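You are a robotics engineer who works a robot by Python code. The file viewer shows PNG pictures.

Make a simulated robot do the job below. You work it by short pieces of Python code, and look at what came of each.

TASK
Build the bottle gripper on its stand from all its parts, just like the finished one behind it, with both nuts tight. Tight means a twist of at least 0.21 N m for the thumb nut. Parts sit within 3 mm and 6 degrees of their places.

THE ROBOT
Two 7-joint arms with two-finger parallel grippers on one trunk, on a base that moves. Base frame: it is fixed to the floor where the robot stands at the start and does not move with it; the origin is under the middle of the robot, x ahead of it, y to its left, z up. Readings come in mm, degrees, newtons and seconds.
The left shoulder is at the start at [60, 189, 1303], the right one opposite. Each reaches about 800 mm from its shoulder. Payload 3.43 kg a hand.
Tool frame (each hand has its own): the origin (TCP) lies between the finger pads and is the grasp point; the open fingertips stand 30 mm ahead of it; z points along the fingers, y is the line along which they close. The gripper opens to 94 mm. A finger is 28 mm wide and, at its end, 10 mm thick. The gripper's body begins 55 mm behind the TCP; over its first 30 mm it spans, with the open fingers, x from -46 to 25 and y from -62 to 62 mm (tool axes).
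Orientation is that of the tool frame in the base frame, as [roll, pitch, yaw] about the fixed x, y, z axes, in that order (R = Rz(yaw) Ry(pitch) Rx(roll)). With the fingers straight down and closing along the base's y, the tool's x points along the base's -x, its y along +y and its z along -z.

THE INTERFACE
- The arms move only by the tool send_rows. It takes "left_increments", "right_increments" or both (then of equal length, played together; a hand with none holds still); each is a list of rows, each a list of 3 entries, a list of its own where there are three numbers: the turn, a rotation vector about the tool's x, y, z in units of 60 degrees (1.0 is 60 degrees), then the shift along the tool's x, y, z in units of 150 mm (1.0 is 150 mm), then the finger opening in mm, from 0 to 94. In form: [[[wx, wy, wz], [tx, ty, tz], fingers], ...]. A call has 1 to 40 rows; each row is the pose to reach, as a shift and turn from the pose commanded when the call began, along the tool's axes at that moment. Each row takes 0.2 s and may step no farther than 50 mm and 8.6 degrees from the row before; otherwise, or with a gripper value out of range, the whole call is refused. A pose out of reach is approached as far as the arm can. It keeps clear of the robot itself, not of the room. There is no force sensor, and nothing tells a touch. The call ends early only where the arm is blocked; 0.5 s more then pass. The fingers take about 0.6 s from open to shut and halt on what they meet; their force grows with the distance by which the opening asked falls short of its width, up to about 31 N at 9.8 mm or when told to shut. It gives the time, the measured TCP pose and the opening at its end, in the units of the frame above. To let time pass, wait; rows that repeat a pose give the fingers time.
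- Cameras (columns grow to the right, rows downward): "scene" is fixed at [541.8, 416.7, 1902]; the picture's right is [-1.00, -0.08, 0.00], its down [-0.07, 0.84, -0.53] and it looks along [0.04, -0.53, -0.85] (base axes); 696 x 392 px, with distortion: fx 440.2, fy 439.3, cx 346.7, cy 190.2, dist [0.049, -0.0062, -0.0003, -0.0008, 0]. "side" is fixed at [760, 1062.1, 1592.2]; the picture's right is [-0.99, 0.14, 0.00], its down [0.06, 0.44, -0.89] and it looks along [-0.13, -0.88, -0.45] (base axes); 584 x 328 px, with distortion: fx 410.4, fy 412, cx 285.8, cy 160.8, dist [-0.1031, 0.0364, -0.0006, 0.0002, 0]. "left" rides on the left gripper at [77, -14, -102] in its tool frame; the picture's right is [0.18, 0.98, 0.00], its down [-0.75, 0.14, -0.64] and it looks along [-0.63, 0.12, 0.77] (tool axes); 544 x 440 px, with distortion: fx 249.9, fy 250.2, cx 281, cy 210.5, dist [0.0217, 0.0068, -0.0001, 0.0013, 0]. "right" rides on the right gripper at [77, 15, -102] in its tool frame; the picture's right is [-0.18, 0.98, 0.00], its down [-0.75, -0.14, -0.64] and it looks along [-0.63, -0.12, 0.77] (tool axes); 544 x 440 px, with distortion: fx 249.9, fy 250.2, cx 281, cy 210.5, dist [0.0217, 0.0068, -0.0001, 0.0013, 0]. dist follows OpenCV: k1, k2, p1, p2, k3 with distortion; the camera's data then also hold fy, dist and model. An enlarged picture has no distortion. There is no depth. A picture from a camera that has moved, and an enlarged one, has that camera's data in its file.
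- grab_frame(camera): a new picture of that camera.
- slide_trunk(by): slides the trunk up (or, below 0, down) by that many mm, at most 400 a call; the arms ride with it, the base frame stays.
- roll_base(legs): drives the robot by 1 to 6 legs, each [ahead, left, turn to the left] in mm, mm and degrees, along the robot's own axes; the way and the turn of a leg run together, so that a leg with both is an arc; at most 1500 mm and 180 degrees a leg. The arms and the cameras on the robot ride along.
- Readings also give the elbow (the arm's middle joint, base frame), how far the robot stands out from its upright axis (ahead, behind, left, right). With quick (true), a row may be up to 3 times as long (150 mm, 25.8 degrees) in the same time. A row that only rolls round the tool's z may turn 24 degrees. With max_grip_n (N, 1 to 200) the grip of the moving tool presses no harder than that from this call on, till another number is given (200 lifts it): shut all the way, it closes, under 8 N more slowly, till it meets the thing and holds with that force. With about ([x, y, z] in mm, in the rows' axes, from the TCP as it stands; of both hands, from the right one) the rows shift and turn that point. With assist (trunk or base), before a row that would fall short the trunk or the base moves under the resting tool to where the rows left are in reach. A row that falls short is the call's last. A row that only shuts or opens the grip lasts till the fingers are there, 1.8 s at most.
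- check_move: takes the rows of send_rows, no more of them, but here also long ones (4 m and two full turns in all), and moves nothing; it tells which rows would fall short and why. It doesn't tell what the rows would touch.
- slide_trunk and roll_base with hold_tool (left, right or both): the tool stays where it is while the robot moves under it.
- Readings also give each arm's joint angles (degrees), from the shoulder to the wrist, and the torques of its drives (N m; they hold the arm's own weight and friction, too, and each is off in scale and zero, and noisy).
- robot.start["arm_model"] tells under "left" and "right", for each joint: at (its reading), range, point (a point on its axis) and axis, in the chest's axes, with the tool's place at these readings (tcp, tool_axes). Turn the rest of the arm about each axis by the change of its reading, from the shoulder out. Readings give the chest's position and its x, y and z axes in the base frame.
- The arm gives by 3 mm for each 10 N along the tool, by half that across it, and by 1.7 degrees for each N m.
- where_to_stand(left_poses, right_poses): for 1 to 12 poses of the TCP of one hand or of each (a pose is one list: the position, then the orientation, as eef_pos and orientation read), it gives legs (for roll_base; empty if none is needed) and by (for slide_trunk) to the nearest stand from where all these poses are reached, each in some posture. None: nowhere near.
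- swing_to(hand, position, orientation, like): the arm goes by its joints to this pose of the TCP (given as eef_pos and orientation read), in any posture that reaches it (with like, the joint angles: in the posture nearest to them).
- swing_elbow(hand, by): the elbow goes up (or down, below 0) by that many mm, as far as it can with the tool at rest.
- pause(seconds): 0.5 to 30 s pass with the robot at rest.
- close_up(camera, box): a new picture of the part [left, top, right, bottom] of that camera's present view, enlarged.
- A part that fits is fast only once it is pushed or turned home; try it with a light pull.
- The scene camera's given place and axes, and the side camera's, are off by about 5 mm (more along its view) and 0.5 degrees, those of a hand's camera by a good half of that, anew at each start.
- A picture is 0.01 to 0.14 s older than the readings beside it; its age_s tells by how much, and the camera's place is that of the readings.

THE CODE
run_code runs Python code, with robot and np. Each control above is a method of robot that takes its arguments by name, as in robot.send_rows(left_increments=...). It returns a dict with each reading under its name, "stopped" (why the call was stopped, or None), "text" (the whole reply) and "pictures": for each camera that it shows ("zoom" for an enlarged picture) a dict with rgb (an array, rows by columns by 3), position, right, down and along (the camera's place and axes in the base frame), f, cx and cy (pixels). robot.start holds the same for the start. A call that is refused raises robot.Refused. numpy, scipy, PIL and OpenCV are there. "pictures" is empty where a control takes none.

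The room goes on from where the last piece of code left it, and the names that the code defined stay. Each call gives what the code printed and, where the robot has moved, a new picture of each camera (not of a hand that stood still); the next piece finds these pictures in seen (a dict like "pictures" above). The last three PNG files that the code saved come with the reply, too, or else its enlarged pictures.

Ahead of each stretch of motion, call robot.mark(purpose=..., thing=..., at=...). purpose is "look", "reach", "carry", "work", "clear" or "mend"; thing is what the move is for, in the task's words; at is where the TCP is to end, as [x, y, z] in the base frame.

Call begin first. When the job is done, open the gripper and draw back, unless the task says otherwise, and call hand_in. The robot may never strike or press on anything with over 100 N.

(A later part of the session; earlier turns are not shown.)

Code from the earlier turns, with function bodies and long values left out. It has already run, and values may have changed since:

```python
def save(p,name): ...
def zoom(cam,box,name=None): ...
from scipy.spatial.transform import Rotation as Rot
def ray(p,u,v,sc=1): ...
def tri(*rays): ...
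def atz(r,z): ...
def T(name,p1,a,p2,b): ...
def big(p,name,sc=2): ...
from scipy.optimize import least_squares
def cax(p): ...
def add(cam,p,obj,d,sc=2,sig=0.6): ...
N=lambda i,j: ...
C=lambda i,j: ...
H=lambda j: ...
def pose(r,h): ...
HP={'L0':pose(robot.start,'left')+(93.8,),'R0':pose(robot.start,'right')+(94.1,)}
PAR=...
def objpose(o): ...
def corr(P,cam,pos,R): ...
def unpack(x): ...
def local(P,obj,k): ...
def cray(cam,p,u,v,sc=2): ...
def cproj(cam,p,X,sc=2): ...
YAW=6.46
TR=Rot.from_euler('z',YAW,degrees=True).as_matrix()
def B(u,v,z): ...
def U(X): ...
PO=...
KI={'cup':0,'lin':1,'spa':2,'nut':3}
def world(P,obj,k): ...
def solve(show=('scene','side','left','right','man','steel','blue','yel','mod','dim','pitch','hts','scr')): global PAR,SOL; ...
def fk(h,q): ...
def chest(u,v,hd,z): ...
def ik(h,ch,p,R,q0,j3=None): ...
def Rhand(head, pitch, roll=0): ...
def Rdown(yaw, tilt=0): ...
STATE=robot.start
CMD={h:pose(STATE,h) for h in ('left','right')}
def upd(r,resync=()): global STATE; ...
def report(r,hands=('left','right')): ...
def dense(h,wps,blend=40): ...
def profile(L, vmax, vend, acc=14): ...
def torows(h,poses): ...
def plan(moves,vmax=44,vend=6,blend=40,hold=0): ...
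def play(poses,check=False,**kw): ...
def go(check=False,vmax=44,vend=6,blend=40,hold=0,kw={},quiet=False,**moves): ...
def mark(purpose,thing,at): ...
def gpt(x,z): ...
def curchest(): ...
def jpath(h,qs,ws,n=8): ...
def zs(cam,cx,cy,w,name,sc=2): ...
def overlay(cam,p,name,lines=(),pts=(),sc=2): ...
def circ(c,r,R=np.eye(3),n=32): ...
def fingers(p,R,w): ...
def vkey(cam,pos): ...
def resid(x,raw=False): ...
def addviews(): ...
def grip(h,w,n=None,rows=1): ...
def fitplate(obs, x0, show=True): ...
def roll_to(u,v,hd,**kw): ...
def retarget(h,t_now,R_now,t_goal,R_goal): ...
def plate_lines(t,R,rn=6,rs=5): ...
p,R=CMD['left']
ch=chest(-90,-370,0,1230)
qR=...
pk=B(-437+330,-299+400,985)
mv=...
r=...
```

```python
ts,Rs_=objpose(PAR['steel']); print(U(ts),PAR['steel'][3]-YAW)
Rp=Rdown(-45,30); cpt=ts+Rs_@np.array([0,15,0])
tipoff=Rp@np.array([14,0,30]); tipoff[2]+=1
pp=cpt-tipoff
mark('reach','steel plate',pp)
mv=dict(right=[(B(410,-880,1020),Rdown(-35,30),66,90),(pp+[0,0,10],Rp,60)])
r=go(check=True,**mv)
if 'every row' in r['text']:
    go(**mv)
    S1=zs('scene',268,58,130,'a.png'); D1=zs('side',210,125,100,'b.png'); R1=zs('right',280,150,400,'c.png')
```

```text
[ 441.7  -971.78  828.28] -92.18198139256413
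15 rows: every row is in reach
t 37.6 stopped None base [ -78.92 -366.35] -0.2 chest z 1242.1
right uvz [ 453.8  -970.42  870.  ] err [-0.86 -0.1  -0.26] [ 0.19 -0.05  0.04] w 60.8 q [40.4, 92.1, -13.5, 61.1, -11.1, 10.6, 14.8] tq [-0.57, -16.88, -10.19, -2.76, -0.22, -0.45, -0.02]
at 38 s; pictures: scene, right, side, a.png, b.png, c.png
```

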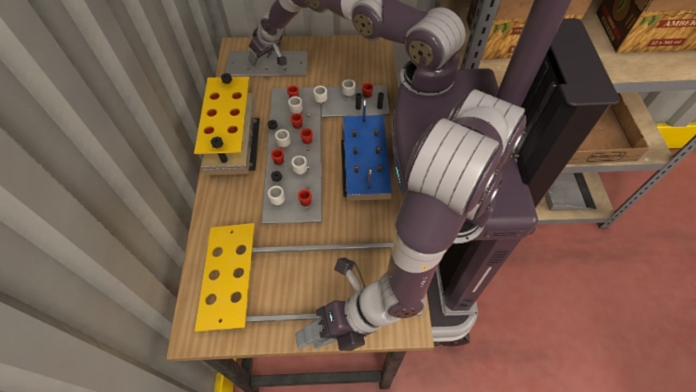

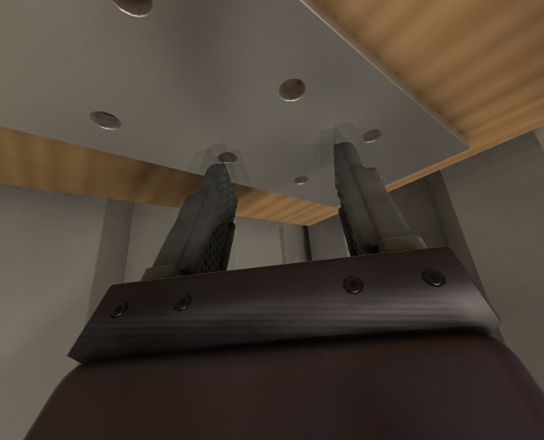

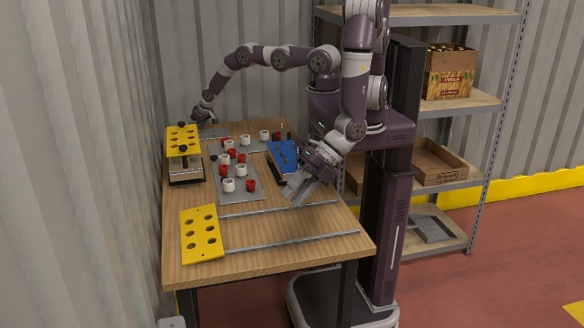

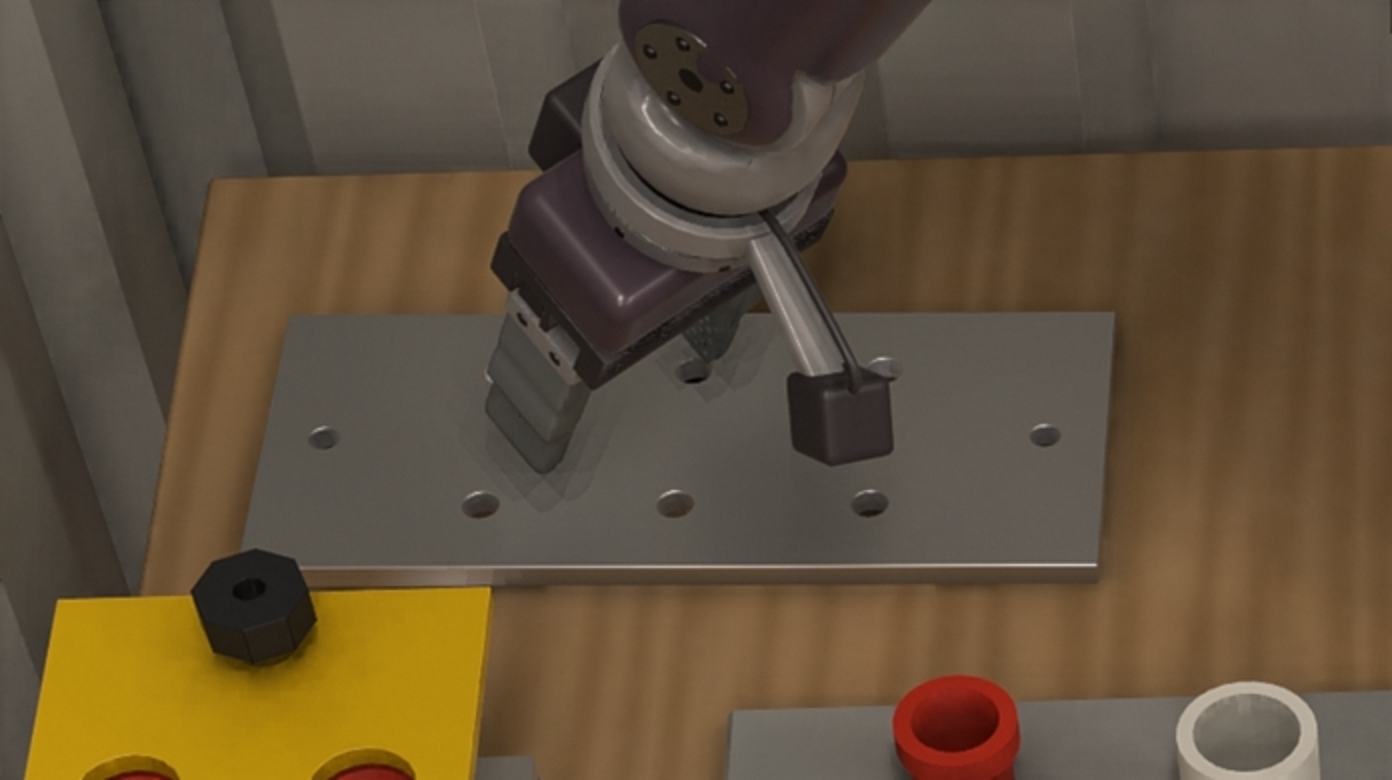

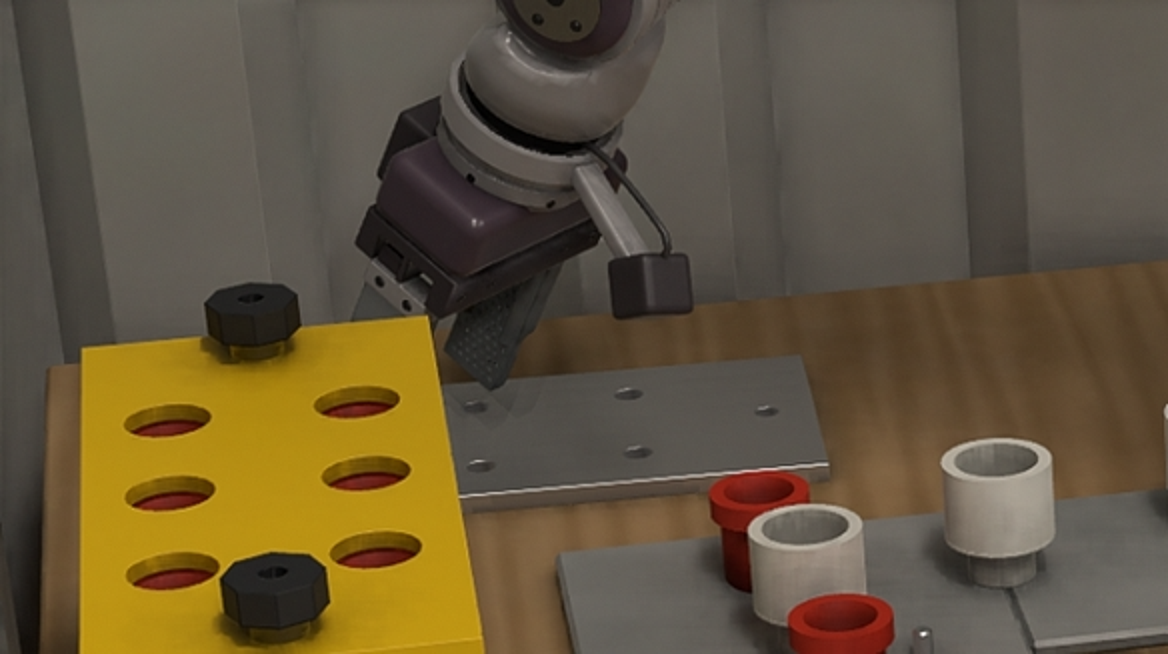

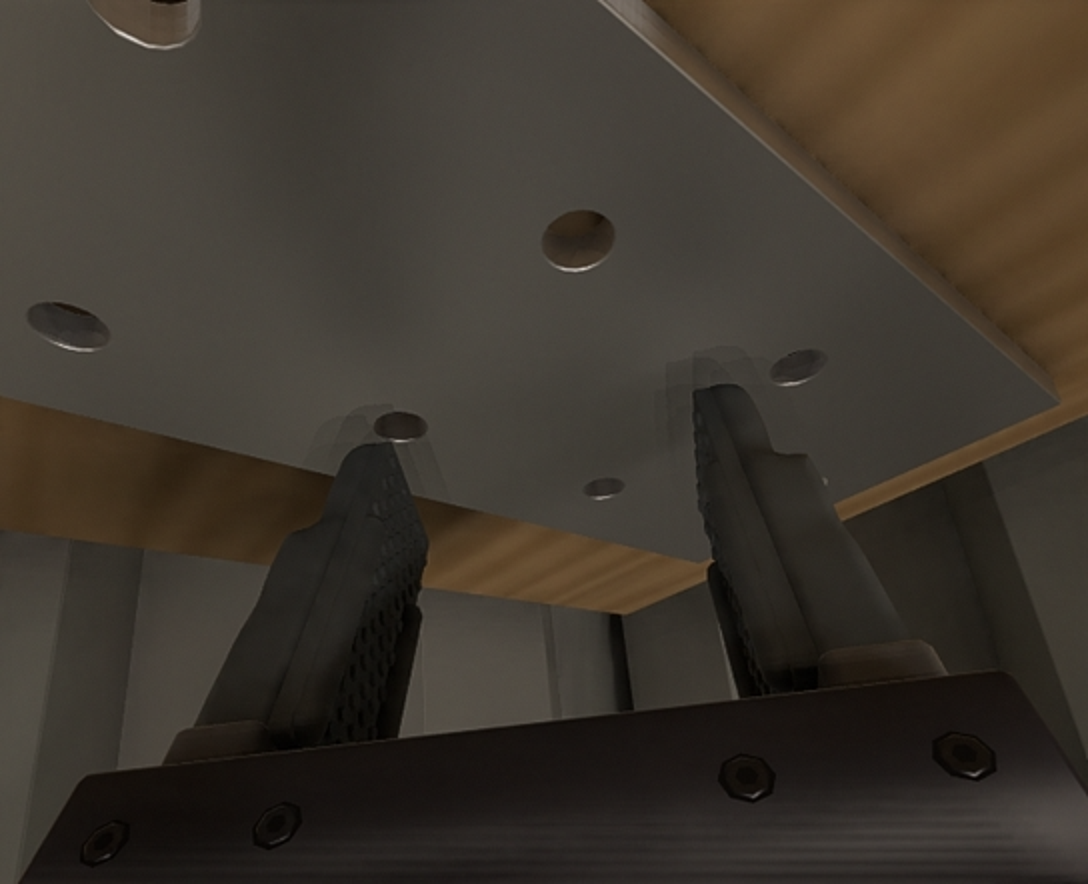

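```python
add('right',R1,'steel',{N(-1,0):(578,240),N(1,-1):(68,326),N(1,0):(400,426),N(1,1):(604,488),N(-1,1):(798,367),C(-1,1):(1058,403)},sig=0.8)
HP['R1']=pose(STATE,'right')+(60.8,)
add('scene',S1,'R1',{('scr',-1,1):(522,318),('scr',1,1):(556,357)},sig=2)
add('side',D1,'R1',{('scr',-1,1):(378,281),('scr',1,1):(406,305)},sig=2)
addviews(); solve(('scene','side','right','man','steel','hts'))
ts,Rs_=objpose(PAR['steel']); print(U(ts))
zc=ts[2]+32   # TCP height at touch
p,R=CMD['right']; tq0=STATE['right_joint torques']
mark('work','steel plate',B(40,-975,zc))
pd=np.r_[p[:2],zc-5.5]
go(right=[(pd,R,60)],vmax=6,vend=4)
go(right=[(pd+TR@[-60,0,0],R,60)],vmax=14,vend=8)
S1=zs('scene',282,58,130,'a.png')
```

```text
scene [ 3.24  3.69 13.69  0.02 -0.04  0.54] +- [0.91 0.84 1.03 0.04 0.05 0.04]
side [ 1.69  1.53 -2.6  -0.24 -0.11  0.14] +- [1.11 0.94 1.27 0.03 0.04 0.04]
right [-0.57 -2.21  1.29 -0.08  0.02 -0.1 ] +- [0.65 0.62 0.58 0.09 0.08 0.07]
man [ 547.27 -344.71  889.96    6.43] +- [0.32 0.48 0.64 0.06]
steel [ 911.44 -759.2   828.08  -85.74] +- [0.5  0.73 0.68 0.09]
hts [876.73 865.08 887.41 849.35] +- [0.63 0.63 0.9  0.72]
rms 0.5565867446630911
[ 441.46 -971.33  828.08]
t 38.4 stopped None base [ -78.91 -366.25] -0.2 chest z 1241.7
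right uvz [ 454.28 -969.77  860.1 ] err [-0.38  0.55  5.52] [-0.2  -0.08 -0.01] w 60.8 q [40.3, 94.4, -13.4, 58.3, -11.9, 10.9, 15.6] tq [0.15, -12.84, -6.73, -1.04, -0.2, 0.05, 0.01]
t 39.9 stopped None base [ -78.92 -366.35] -0.2 chest z 1233.6
right uvz [ 396.56 -972.89  861.  ] err [ 1.9  -2.57  6.42] [-0.64 -0.64  0.24] w 60.7 q [45.0, 76.0, 8.4, 65.8, -15.3, -1.1, 15.0] tq [0.78, -7.86, -2.5, 2.92, -0.12, 1.55, 0.11]
at 40 s; pictures: scene, right, side, a.png
```

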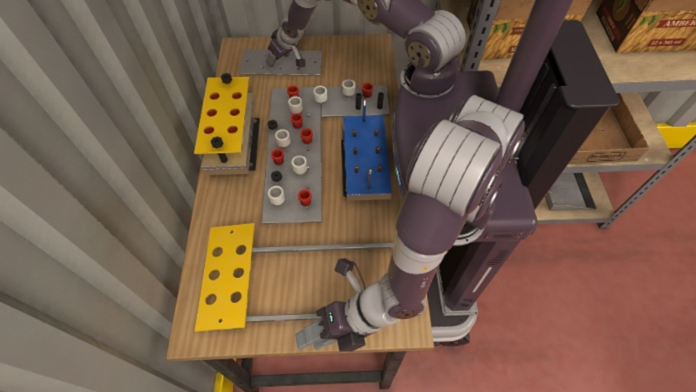

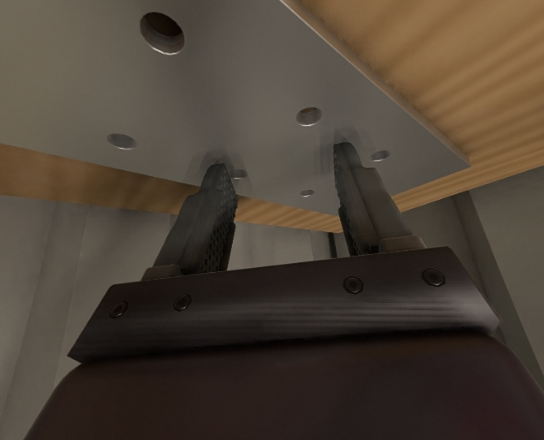

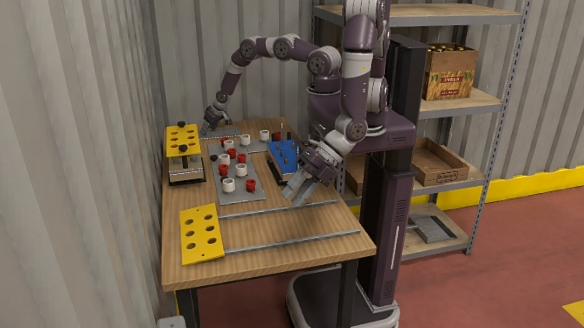

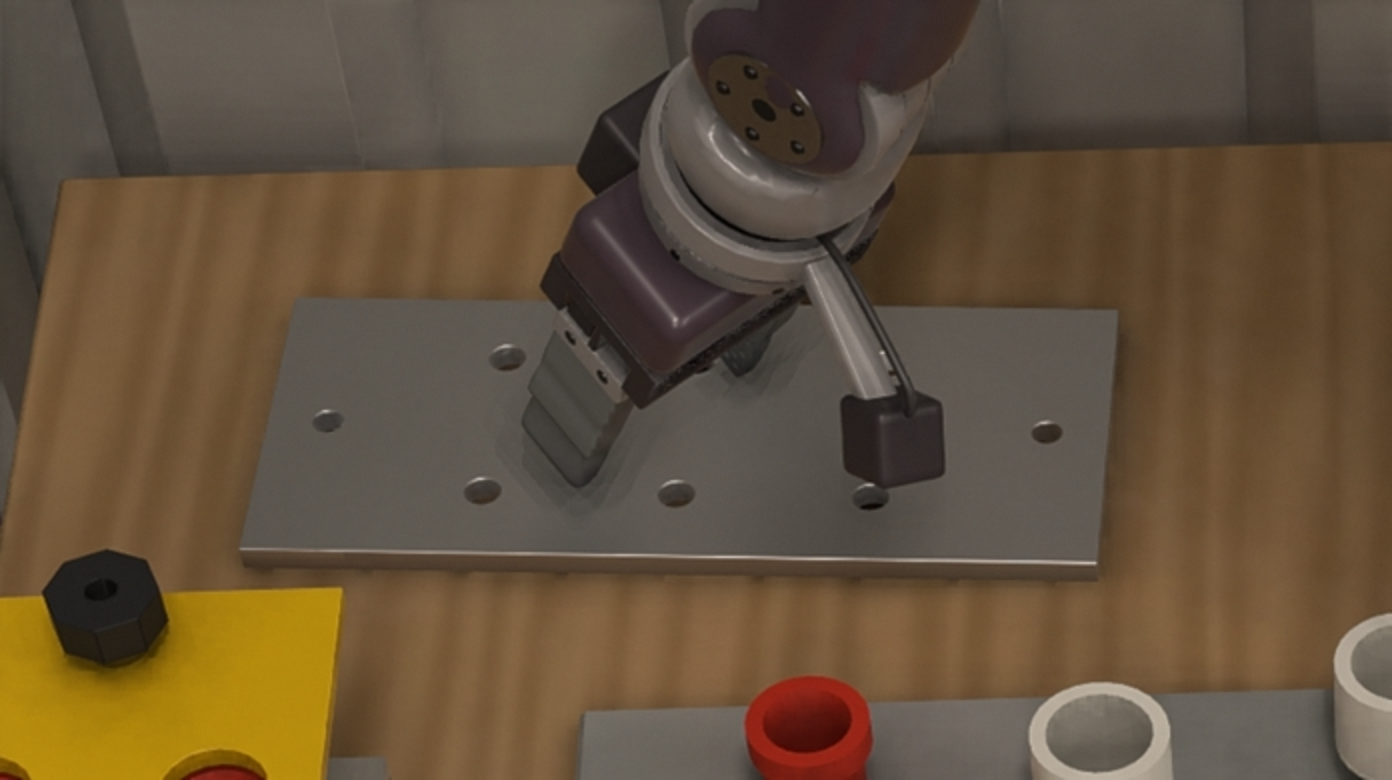

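```python
def fitflat(obs,z,x0):
    def f(x):
        t,R=objpose(np.r_[x[:2],z,x[2]]); r=[]
        for cam,p,d in obs:
            X=np.array([t+R@local(PAR,'p',k) for k in d]); r+=list((cproj(cam,p,X).reshape(-1,2)-np.array(list(d.values()))).ravel())
        return np.array(r)
    s=least_squares(f,np.r_[x0[:2],x0[3]]); x=np.r_[s.x[:2],z,s.x[2]]
    print('plate uvz',U(x[:3]),'yaw',round(x[3]-YAW,2),'rms px',round(np.sqrt((f(s.x)**2).mean()),2)); return x
xs=fitflat([('scene',S1,{H(1):(328,420),H(-1):(1046,431),N(1,1):(507,357),N(-1,1):(482,489),N(-1,0):(676,492),C(1,1):(298,298),C(1,-1):(1118,310)})],ts[2],PAR['steel'])
p,R=CMD['right']
mv=dict(right=[(p+TR@[-10,0,-2],R,60,5),(p+TR@[-190,0,-2],Rdown(-43,30),60)])
r=go(check=True,vmax=20,vend=8,**mv)
if 'every row' in r['text']:
    go(vmax=20,vend=8,**mv)
    S1=zs('scene',335,58,130,'a.png')
```

```text
plate uvz [ 392.53 -974.41  828.08] yaw -93.83 rms px 0.8
11 rows: every row is in reach
t 42.4 stopped None base [ -78.81 -366.26] -0.2 chest z 1235.8
right uvz [ 204.87 -972.63  861.7 ] err [ 0.22 -2.31  9.12] [-0.89 -0.95  0.04] w 60.8 q [67.0, 61.4, 20.6, 90.5, -31.1, -24.7, 7.6] tq [2.86, -4.72, -0.43, 4.1, 0.07, 2.33, -0.06]
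at 42 s; pictures: scene, right, side, a.png
```

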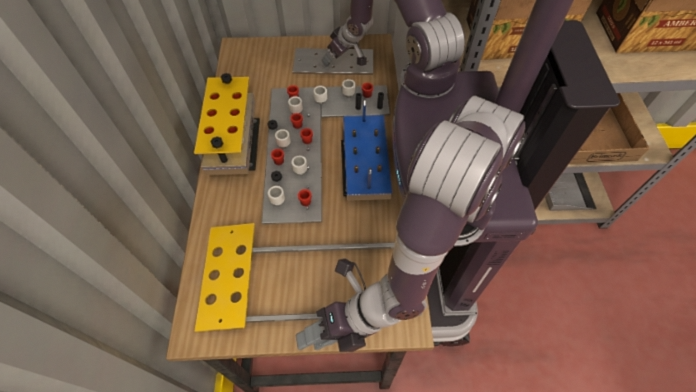

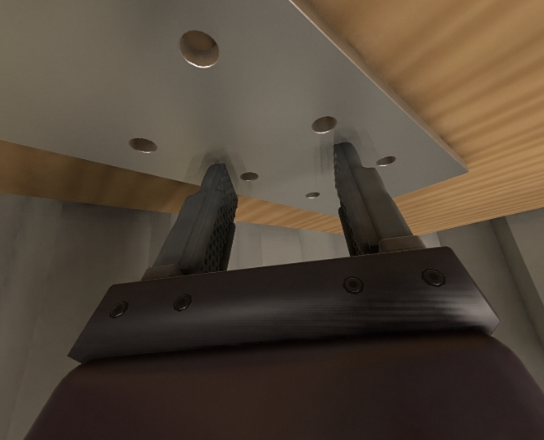

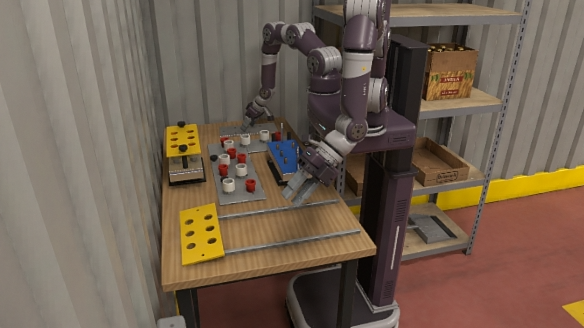

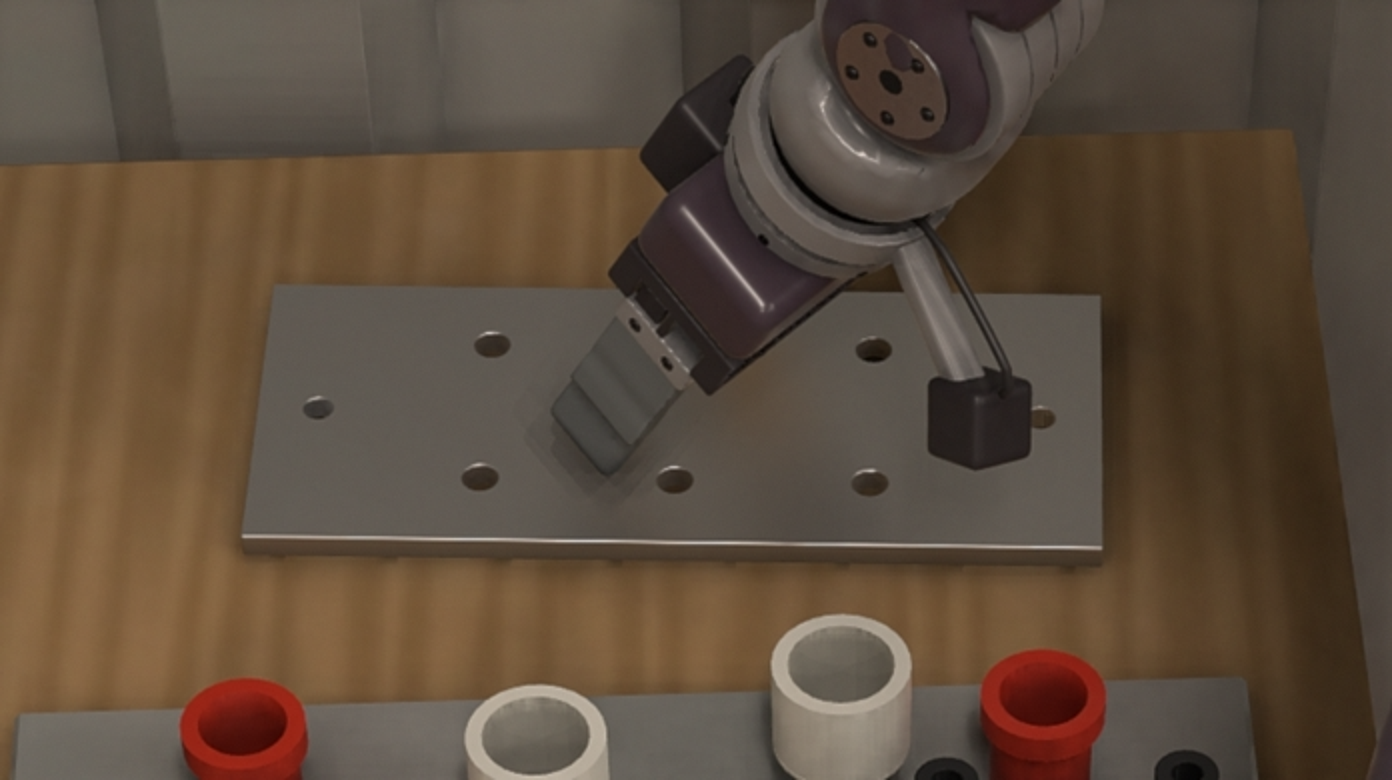

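```python
xs=fitflat([('scene',S1,{H(1):(318,407),N(1,1):(492,344),N(1,-1):(873,349),N(-1,1):(480,476),N(-1,0):(675,479),N(-1,-1):(870,482),C(1,1):(274,285),C(1,-1):(1100,296)})],ts[2],xs)
p,R=CMD['right']
mv=dict(right=[(p+TR@[-160,3,0],Rdown(-28,30),60)])
r=go(check=True,vmax=16,vend=8,**mv)
if 'every row' in r['text']:
    go(vmax=16,vend=8,**mv)
    S1=zs('scene',370,58,130,'a.png'); D1=zs('side',275,122,100,'b.png'); R1=zs('right',272,200,544,'c.png')
```

```text
plate uvz [ 211.13 -973.64  828.08] yaw -93.6 rms px 0.57
11 rows: every row is in reach
t 45.1 stopped None base [ -78.82 -366.36] -0.2 chest z 1235.8
right uvz [  45.62 -965.87  861.2 ] err [0.97 1.45 8.62] [-0.5  -0.75  0.09] w 60.8 q [94.8, 63.5, 15.6, 95.9, -75.5, -29.3, 9.7] tq [3.49, -5.02, -1.64, 2.24, -0.12, 3.31, -0.24]
at 45 s; pictures: scene, right, side, a.png, b.png, c.png
```

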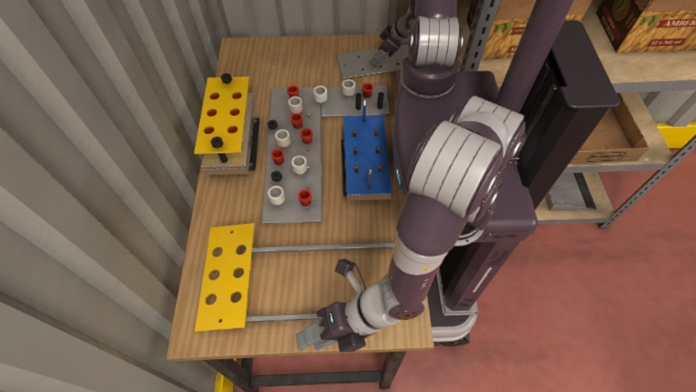

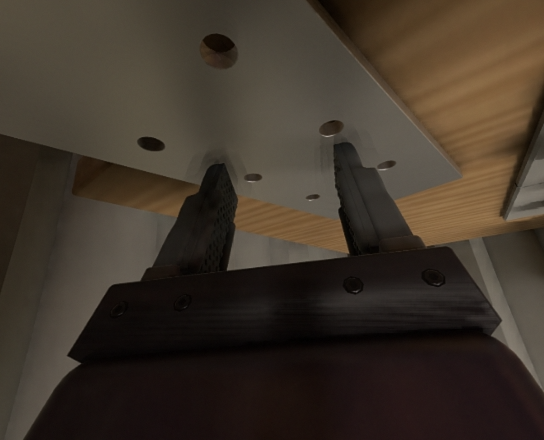

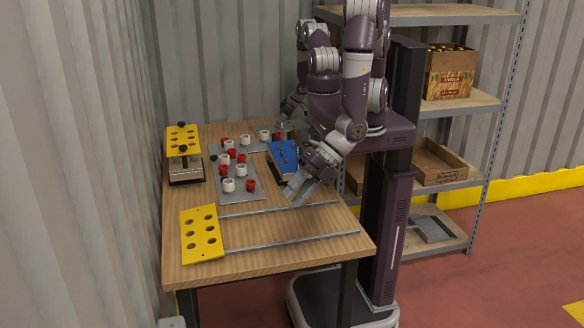

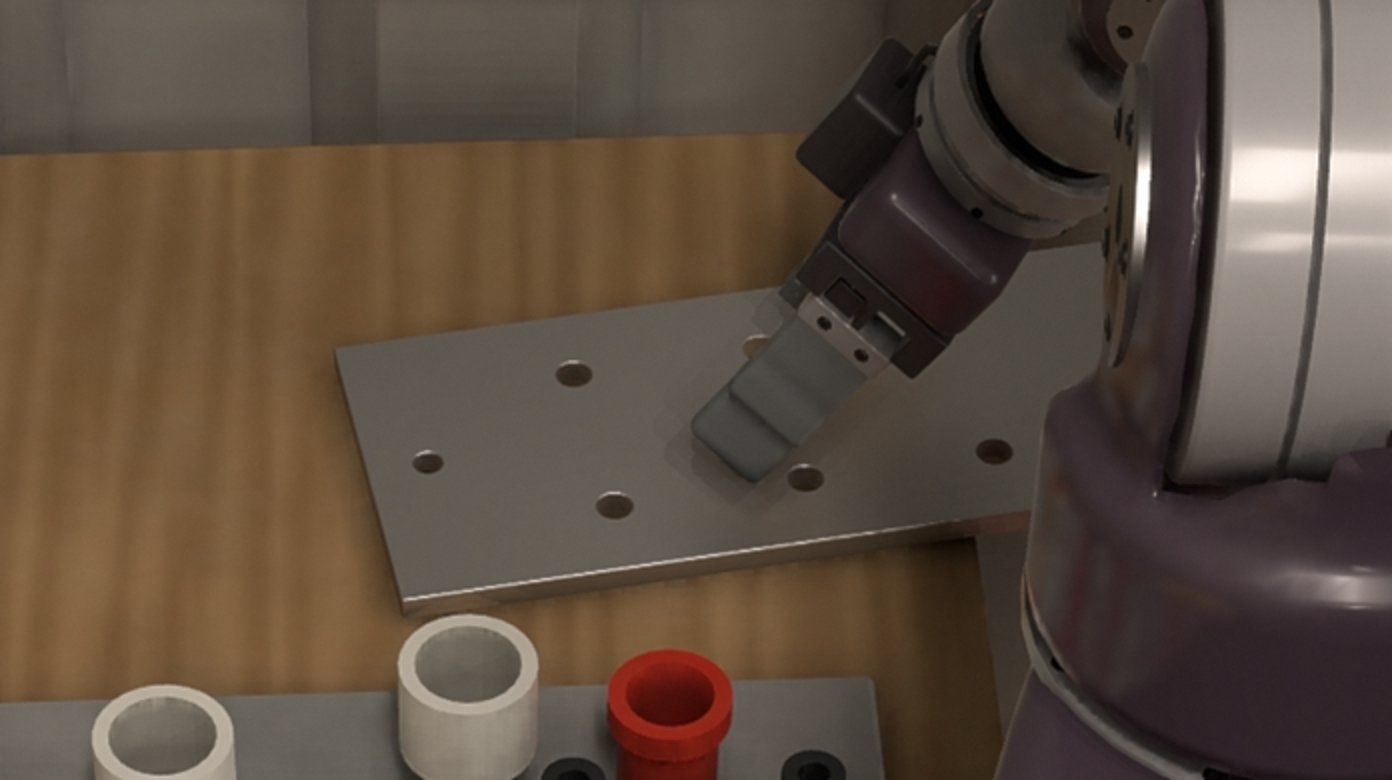

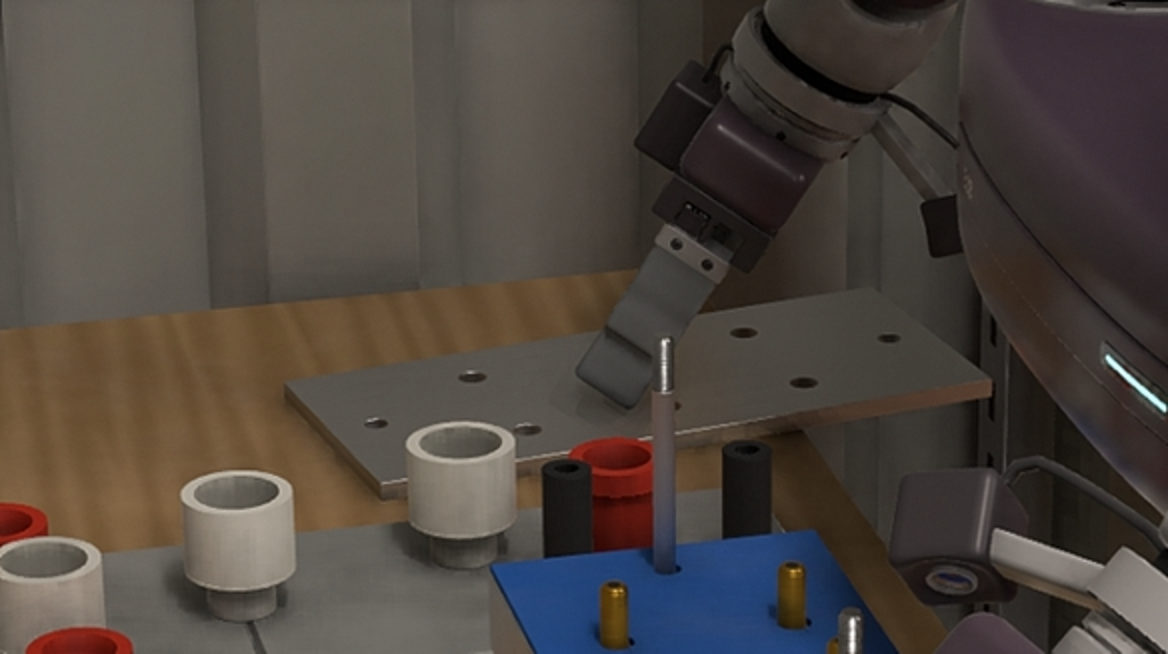

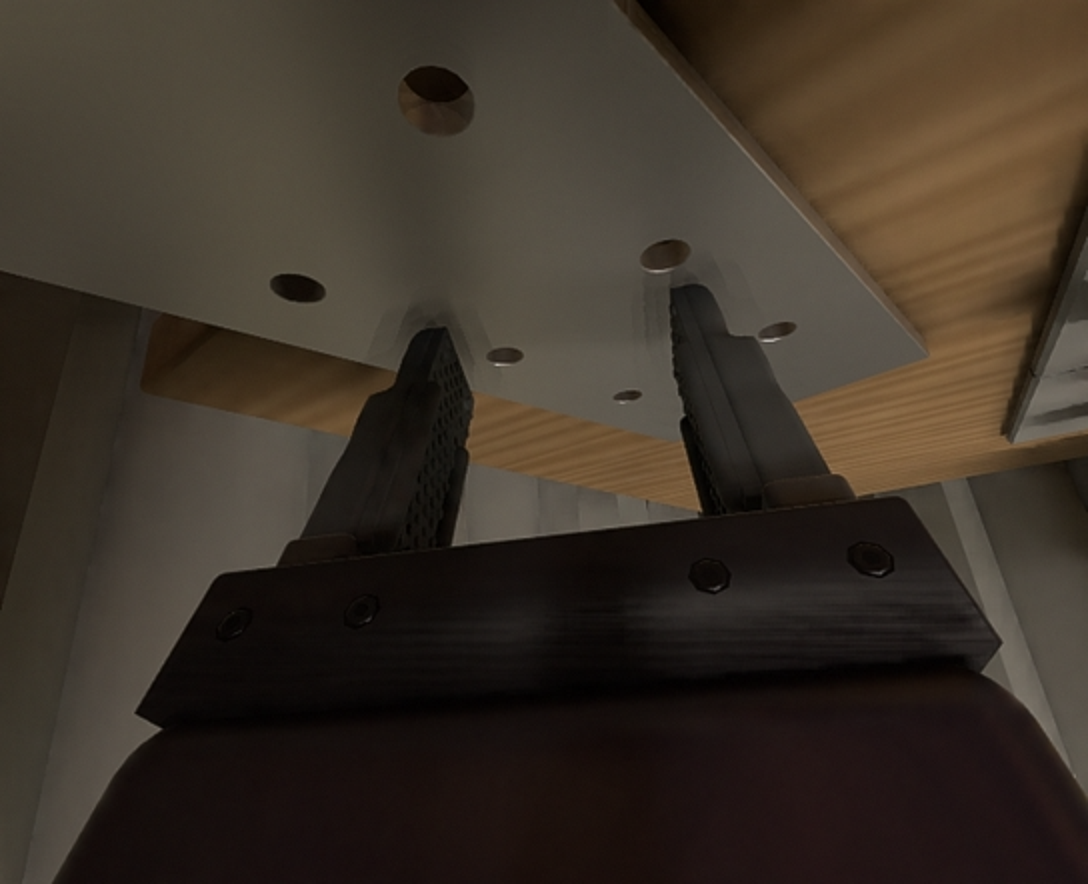

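```python
xs=fitflat([('scene',S1,{H(1):(428,461),N(1,1):(574,373),N(-1,1):(614,504),N(-1,0):(805,477),N(-1,-1):(994,450),C(1,1):(335,349),C(-1,1):(403,600)}),
 ('side',D1,{H(1):(375,422),N(1,1):(472,376),N(1,-1):(743,332),N(-1,-1):(803,382),H(-1):(888,338),C(1,-1):(873,288),C(-1,-1):(991,379)})],ts[2],xs)
print('edge',U(atz(cray('scene',S1,976,545),820.2)),U(atz(cray('scene',S1,1000,740),820.2)),U(atz(cray('side',D1,805,435),820.2)),U(atz(cray('side',D1,935,620),820.2)),U(atz(cray('right',R1,142,385),820.2)))
print('tray2',U(atz(cray('scene',S1,872,680),828)))
for n in PO: print(n,U(world(PAR,n,('t',))))
print(STATE['right_elbow'],U(STATE['right_elbow']))
```

```text
plate uvz [  55.71 -967.21  828.08] yaw -81.0 rms px 0.96
edge [  -2.72 -911.4   820.2 ] [  -1.87 -824.98  820.2 ] [  -1.98 -909.17  820.2 ] [  -1.16 -720.91  820.2 ] [   -6.47 -1107.35   820.2 ]
tray2 [  36.96 -844.67  828.  ]
cupA [ 378.2  -405.87  876.73]
cupB [ 317.17 -507.29  876.73]
cupC [ 368.93 -606.44  876.73]
cupD [ 334.22 -738.59  876.73]
cupE [ 256.02 -781.83  876.73]
cupF [ 164.6  -807.64  876.73]
linA [ 300.76 -401.17  865.08]
linB [ 381.57 -544.81  865.08]
linC [ 298.25 -620.05  865.08]
linD [ 329.54 -682.29  865.08]
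linE [ 344.18 -801.46  865.08]
linF [ 103.64 -803.99  865.08]
spaA [ 136.35 -747.52  887.41]
spaB [  66.28 -747.69  887.41]
nutA [ 384.48 -481.28  849.35]
nutB [ 405.29 -675.23  849.35]
[416.4, -704.3, 1303.4] [ -44.26 -861.09 1303.4 ]
at 45 s; pictures: none, as the robot has not moved
```

```python
p,R=CMD['right']
go(right=[(p+TR@[-33,0,0],Rdown(-24.5,30),60)],vmax=10,vend=6)
p,R=CMD['right']
mark('reach','steel plate',B(-22,-915,835))
go(right=[(p+[0,0,22],R,60)],vmax=14,vend=10)
S1=zs('scene',370,58,130,'a.png'); D1=zs('side',280,122,100,'b.png')
def handpts(h,w):
    P=[]
    for s in (-1,1):
        for x in (-13,0,13):
            for z in (29,20,10,3):
                for y in (0,9): P.append((x,s*(w/2+y+.5),z,1))
            for z in (0,-12,-25,-40,-54):
                for y in (0,15): P.append((x,s*(w/2+y+.5),z,1))
    for x in (-24,0,24):
        for y in (-46,-23,0,23,46):
            for z in (-56,-72,-95,-114): P.append((x,y,z,2))
    for y in (-17,17):
        for z in (-76,-95,-114): P.append((-45,y,z,2))
    sy=15 if h=='right' else -14
    P+=[(0,0,-130,43),(0,0,-165,45),(0,0,-205,55),(84,sy,-110,21),(60,sy*.7,-128,9),(45,sy*.5,-138,9),(80,sy,-140,8)]
    return np.array(P,float)
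def sdbox(X,lo,hi):
    lo=np.array(lo,float);hi=np.array(hi,float); d=np.abs(X-(lo+hi)/2)-(hi-lo)/2
    return np.linalg.norm(np.maximum(d,0),axis=1)+np.minimum(d.max(1),0)
def sdcyl(X,c,r,z0,z1):
    d=np.c_[np.linalg.norm(X[:,:2]-np.array(c[:2]),axis=1)-r,np.abs(X[:,2]-(z0+z1)/2)-(z1-z0)/2]
    return np.linalg.norm(np.maximum(d,0),axis=1)+np.minimum(d.max(1),0)
BOX={'table':((-2,-1119,780),(613,0,820.3)),'shelf':((-1000,-1140,0),(-158,-697,1900)),'wall':((640,-1300,0),(800,900,2000)),'rwall':((-900,-1300,0),(700,-1150,2000)),
 'tray1':((255,-847,820),(420,-340,828)),'tray2':((36,-847,820),(256,-719,828)),'man':((66,-657,820),(187,-381,893)),'model':((460,-757,820),(582,-480,990))}
RAD={'cup':19.5,'lin':18,'spa':9.5,'nut':17}
CYL={n:(U(world(PAR,n,('t',))),RAD[n[:3]],828,PAR['hts'][KI[n[:3]]]) for n in PO}
for j in (-1,1): CYL['stud%d'%j]=(U(world(PAR,'man',H(j))),4,890,982)
def clear(h,p,R,w,skip=(),extra=None):
    P=handpts(h,w); X=U(P[:,:3]@R.T+p); r=P[:,3]
    if extra is not None: X=np.r_[X,extra[:,:3]]; r=np.r_[r,extra[:,3]]
    out={k:(sdbox(X,*b)-r).min() for k,b in BOX.items() if k not in skip}
    out.update({k:(sdcyl(X,*c)-r).min() for k,c in CYL.items() if k not in skip})
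    return out
def pathclear(h,poses,skip=(),arm=False,top=4,extra=None):
    best={}; q=np.array(STATE[h+'_joint angles'])
    for p,R,w in poses:
        ex=None if extra is None else extra(p,R)
        if arm:
            q,e,J=ik(h,curchest(),p,R,q)
            a=np.array([np.r_[J[i]*(1-f)+J[k]*f,58] for i,k in ((1,2),(2,3),(3,5)) for f in (0,.25,.5,.75,1)]); ex=a if ex is None else np.r_[ex,a]
        for k,v in clear(h,p,R,w,skip,ex).items(): best[k]=min(best.get(k,1e9),v)
    print(h,'clearances',[(k,round(float(v),1)) for k,v in sorted(best.items(),key=lambda x:x[1])[:top]]); return best
```

```text
t 46.2 stopped None base [ -78.92 -366.35] -0.2 chest z 1235.7
right uvz [  12.89 -965.18  861.4 ] err [1.23 2.14 8.82] [-0.42 -1.13  0.09] w 61.2 q [100.5, 65.3, 12.8, 95.5, -87.1, -30.3, 12.5] tq [3.22, -5.71, -2.89, 0.92, -0.24, 3.28, -0.16]
t 47.5 stopped None base [ -78.91 -366.25] -0.2 chest z 1235.9
right uvz [  10.89 -966.86  873.7 ] err [-0.77  0.46 -0.88] [ 0.   -0.    0.04] w 61.2 q [100.0, 62.4, 12.5, 98.0, -88.0, -29.0, 14.1] tq [-0.64, -13.07, -7.16, -0.31, -0.03, -0.46, -0.05]
at 48 s; pictures: scene, right, side, a.png, b.png
```

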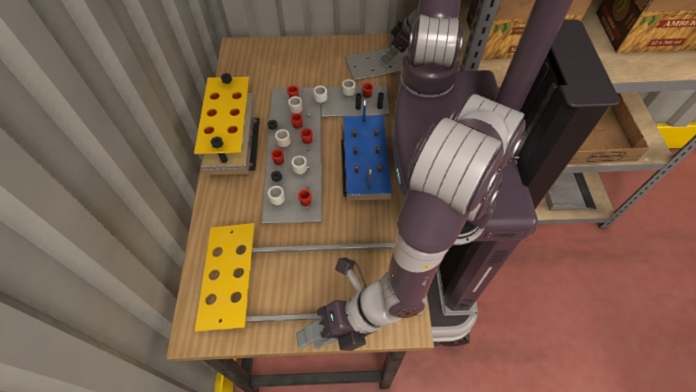

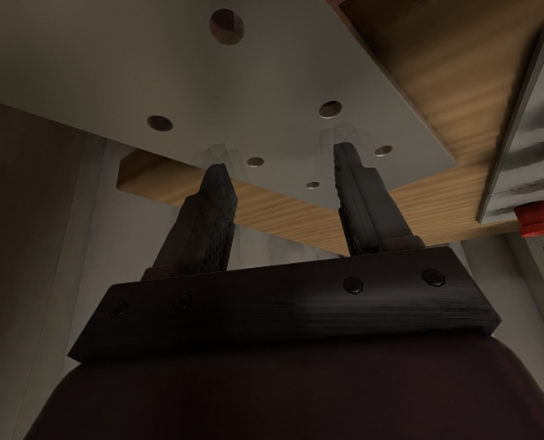

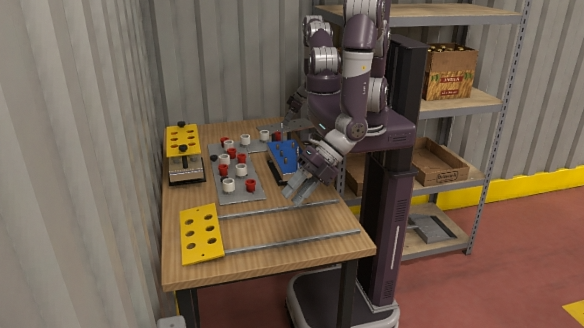

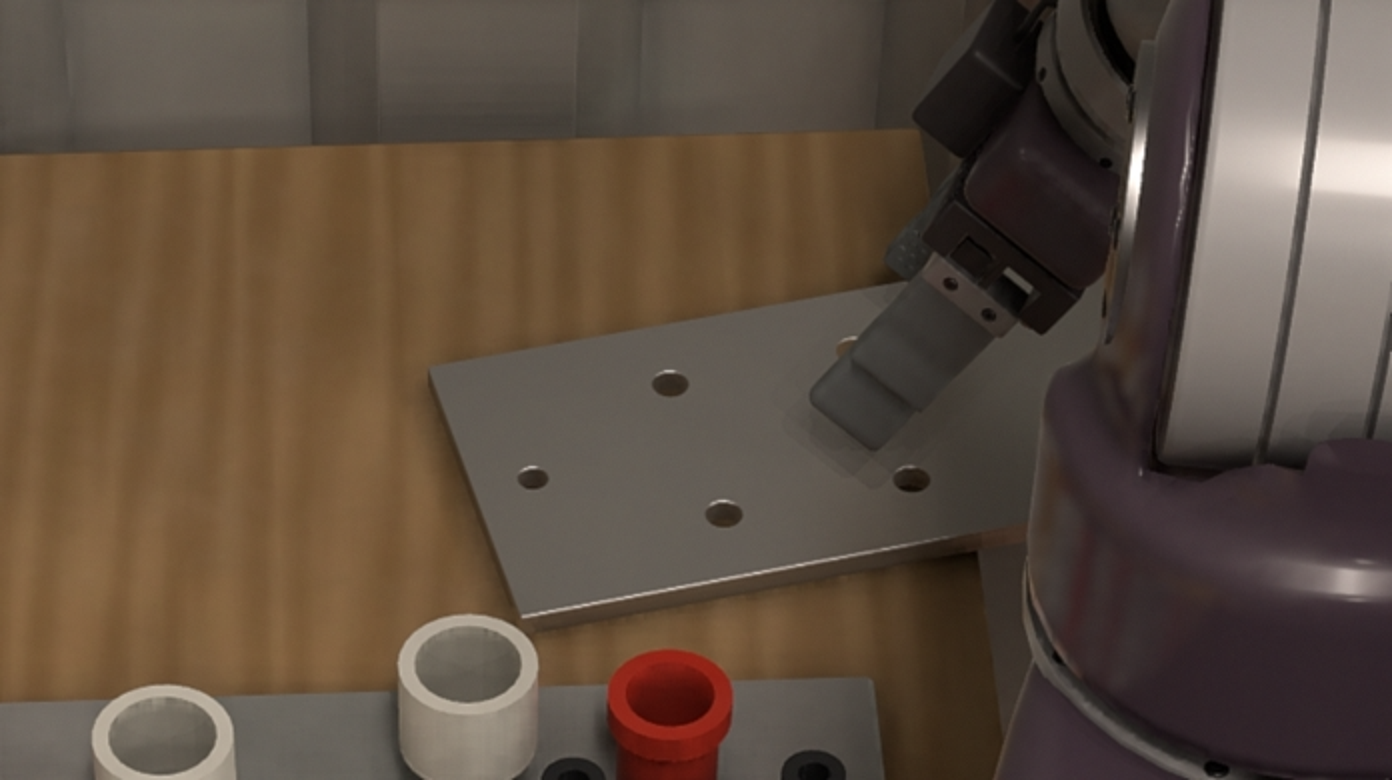

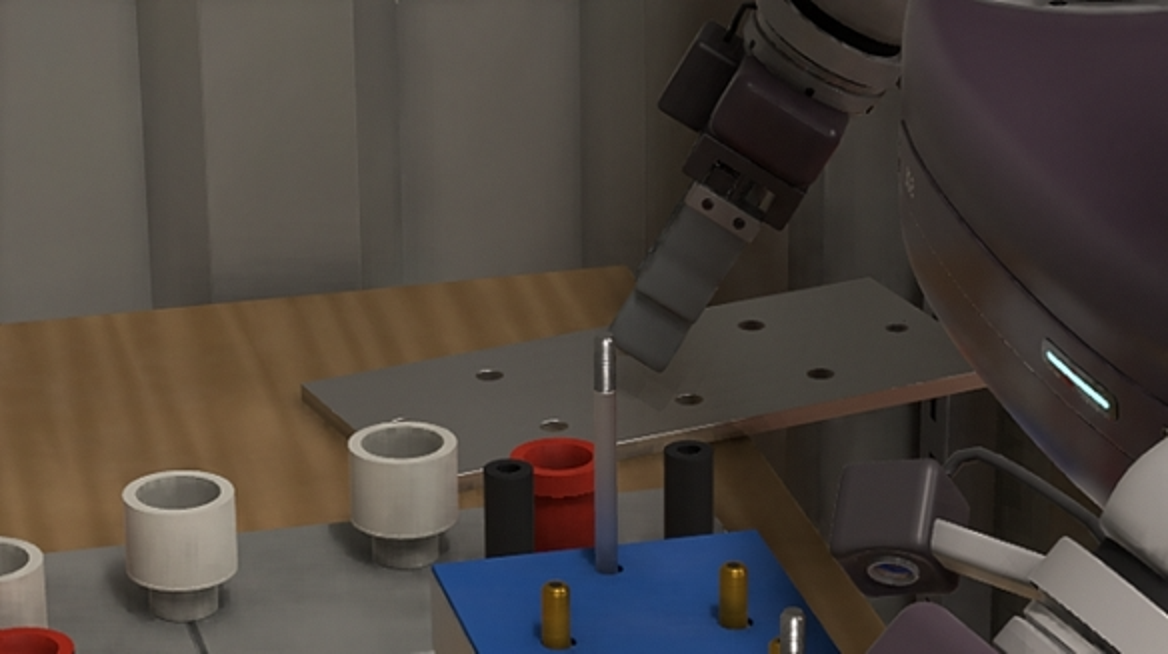

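```python
xs=fitflat([('scene',S1,{H(1):(533,477),N(1,1):(670,383),N(-1,1):(723,513),N(-1,0):(911,478),C(1,1):(429,369),C(-1,1):(523,616)}),
 ('side',D1,{N(1,1):(489,375),N(1,-1):(751,325),N(-1,-1):(820,373),N(-1,0):(689,399),H(-1):(897,328),C(1,-1):(869,278)})],ts[2],xs)
tS,RS=objpose(xs); phi=xs[3]-YAW+90
Rpin=Rhand(-90+phi,25,0); WO=32
edge=tS+RS@np.array([-59.55,-38,-8])
ppin=edge+Rpin@np.array([0,WO/2-4,-30+25]); print('phi',phi,'edge',U(edge),'TCP',U(ppin))
print(sorted(clear('right',ppin,Rpin,WO).items(),key=lambda x:x[1])[:4])
ppre=ppin-Rpin[:,2]*38
qR=np.array(STATE['right_joint angles'])
qa,e,J=ik('right',curchest(),ppre,Rpin,[97,88,17,108,-16,-97,80]); print(qa,e,J[3],J[5])
R_mid=Rot.from_matrix([CMD['right'][1],Rpin]); 
qm,e,J=ik('right',curchest(),B(-5,-900,905),Rhand(-72,38,-22),qa); print(qm,e)
wr=jpath('right',[qR,qm],[60,40],8)
for w in wr: print(U(w[0]),w[1][:,2]@TR,w[1][:,0]@TR)
wr+=[(ppre,Rpin,WO)]
pl=plan(dict(right=wr),vmax=36); b=pathclear('right',pl['right'],arm=True); play(pl,check=True)
```

```text
plate uvz [  23.25 -964.92  828.08] yaw -77.66 rms px 0.8
phi 12.337052871542127 edge [ -26.59 -914.86  820.08] TCP [ -26.48 -915.39  833.07]
[('table', np.float64(6.650563269885879)), ('spaB', np.float64(35.87620036890143)), ('linF', np.float64(36.373935373848205)), ('shelf', np.float64(36.82691962702506))]
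[111.53  88.71  17.13 114.77 -30.92 -99.61  68.29] 0.0001449169796407627 [-129.16 -839.13 1163.76] [ -73.55 -700.21  935.68]
[101.16  67.62  16.99 128.03 -22.93 -81.42  52.48] 0.00010592886456094488
[  31.02 -949.52  878.57] [ 0.54 -0.23 -0.81] [-0.61  0.55 -0.57]
[  45.59 -938.04  882.53] [ 0.6  -0.29 -0.75] [-0.4   0.71 -0.59]
[  53.48 -930.77  887.24] [ 0.62 -0.36 -0.7 ] [-0.16  0.81 -0.56]
[  54.3  -926.1   891.69] [ 0.6  -0.45 -0.66] [ 0.08  0.86 -0.51]
[  48.14 -922.23  895.37] [ 0.56 -0.54 -0.63] [ 0.31  0.84 -0.45]
[  35.54 -917.45  898.37] [ 0.48 -0.63 -0.62] [ 0.51  0.77 -0.38]
[  17.41 -910.36  901.26] [ 0.37 -0.7  -0.61] [ 0.68  0.65 -0.33]
[  -5. -900.  905.] [ 0.24 -0.75 -0.62] [ 0.81  0.51 -0.3 ]
right clearances [('shelf', -30.0), ('table', 11.4), ('spaB', 21.0), ('linF', 56.4)]
25 rows: every row is in reach
at 48 s; pictures: scene, side
```

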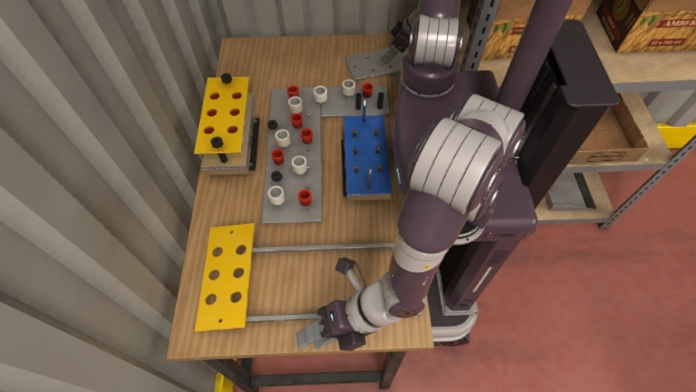

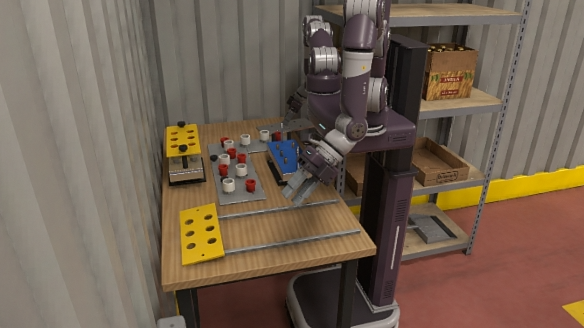

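```python
Rpin=Rhand(-90+6,25,0); WO=34
ppin=edge+Rpin@np.array([0,WO/2-5,-30+25]); print('TCP',U(ppin))
print(sorted(clear('right',ppin,Rpin,WO).items(),key=lambda x:x[1])[:4])
ppre=ppin-Rpin[:,2]*36
qa,e,J=ik('right',curchest(),ppre,Rpin,qa); print(qa,e,J[3],J[5])
qm,e,J=ik('right',curchest(),B(-12,-895,900),Rhand(-78,36,-18),qa); print(qm,e)
wr=jpath('right',[qR,qm],[60,40],8)+[(ppre,Rpin,WO)]
pl=plan(dict(right=wr),vmax=40); b=pathclear('right',pl['right'],arm=True)
def platepts(t,R,th=8):
    return np.array([np.r_[U(t+R@np.array([x,y,z])),0] for x in np.linspace(-59.5,59.5,7) for y in np.linspace(-137.5,137.5,15) for z in (0,-th)])
def handplate(h,poses,t,R,th=8):
    m=1e9
    for p,Rr,w in poses:
        P=handpts(h,w); X=(P[:,:3]@Rr.T+p-t)@R; m=min(m,(sdbox(X,(-59.5,-137.5,-th),(59.5,137.5,0))-P[:,3]).min())
    return m
print('to plate',handplate('right',pl['right'],tS,RS))
r=play(pl,check=True)
if 'every row' in r['text'] and b['shelf']>8:
    r=play(pl); report(r,['right']); print(U(r['right_elbow']))
    R1=zs('right',272,170,250,'a.png'); D1=zs('side',285,122,100,'b.png')
```

```text
TCP [ -26.54 -915.4   833.07]
[('table', np.float64(6.003750935758148)), ('linF', np.float64(27.242396402445316)), ('spaB', np.float64(33.940467678979246)), ('tray2', np.float64(44.03472491254936))]
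[ 102.8    89.85   17.16  115.54  -17.77 -105.5    76.78] 0.00013861029939821667 [ -84.93 -851.31 1157.74] [ -49.39 -698.14  934.84]
[ 99.34  71.19  17.04 128.39 -17.21 -88.63  59.34] 0.00010097949128407445
right clearances [('table', 10.7), ('shelf', 14.5), ('spaB', 16.4), ('linF', 42.1)]
to plate 9.924187866178798
24 rows: every row is in reach
t 52.8 stopped None base [ -78.92 -366.35] -0.2 chest z 1235.9
right uvz [ -31.07 -883.21  847.9 ] err [-1.12 -0.26 -0.38] [ 0.01 -0.1   0.14] w 33.8 q [103.5, 78.3, 37.2, 103.1, -18.4, -101.6, 77.5] tq [-0.43, -10.03, -2.76, 3.39, -0.39, -0.89, -0.05]
[ -84.73 -833.66 1169.1 ]
at 53 s; pictures: scene, right, side, a.png, b.png
```

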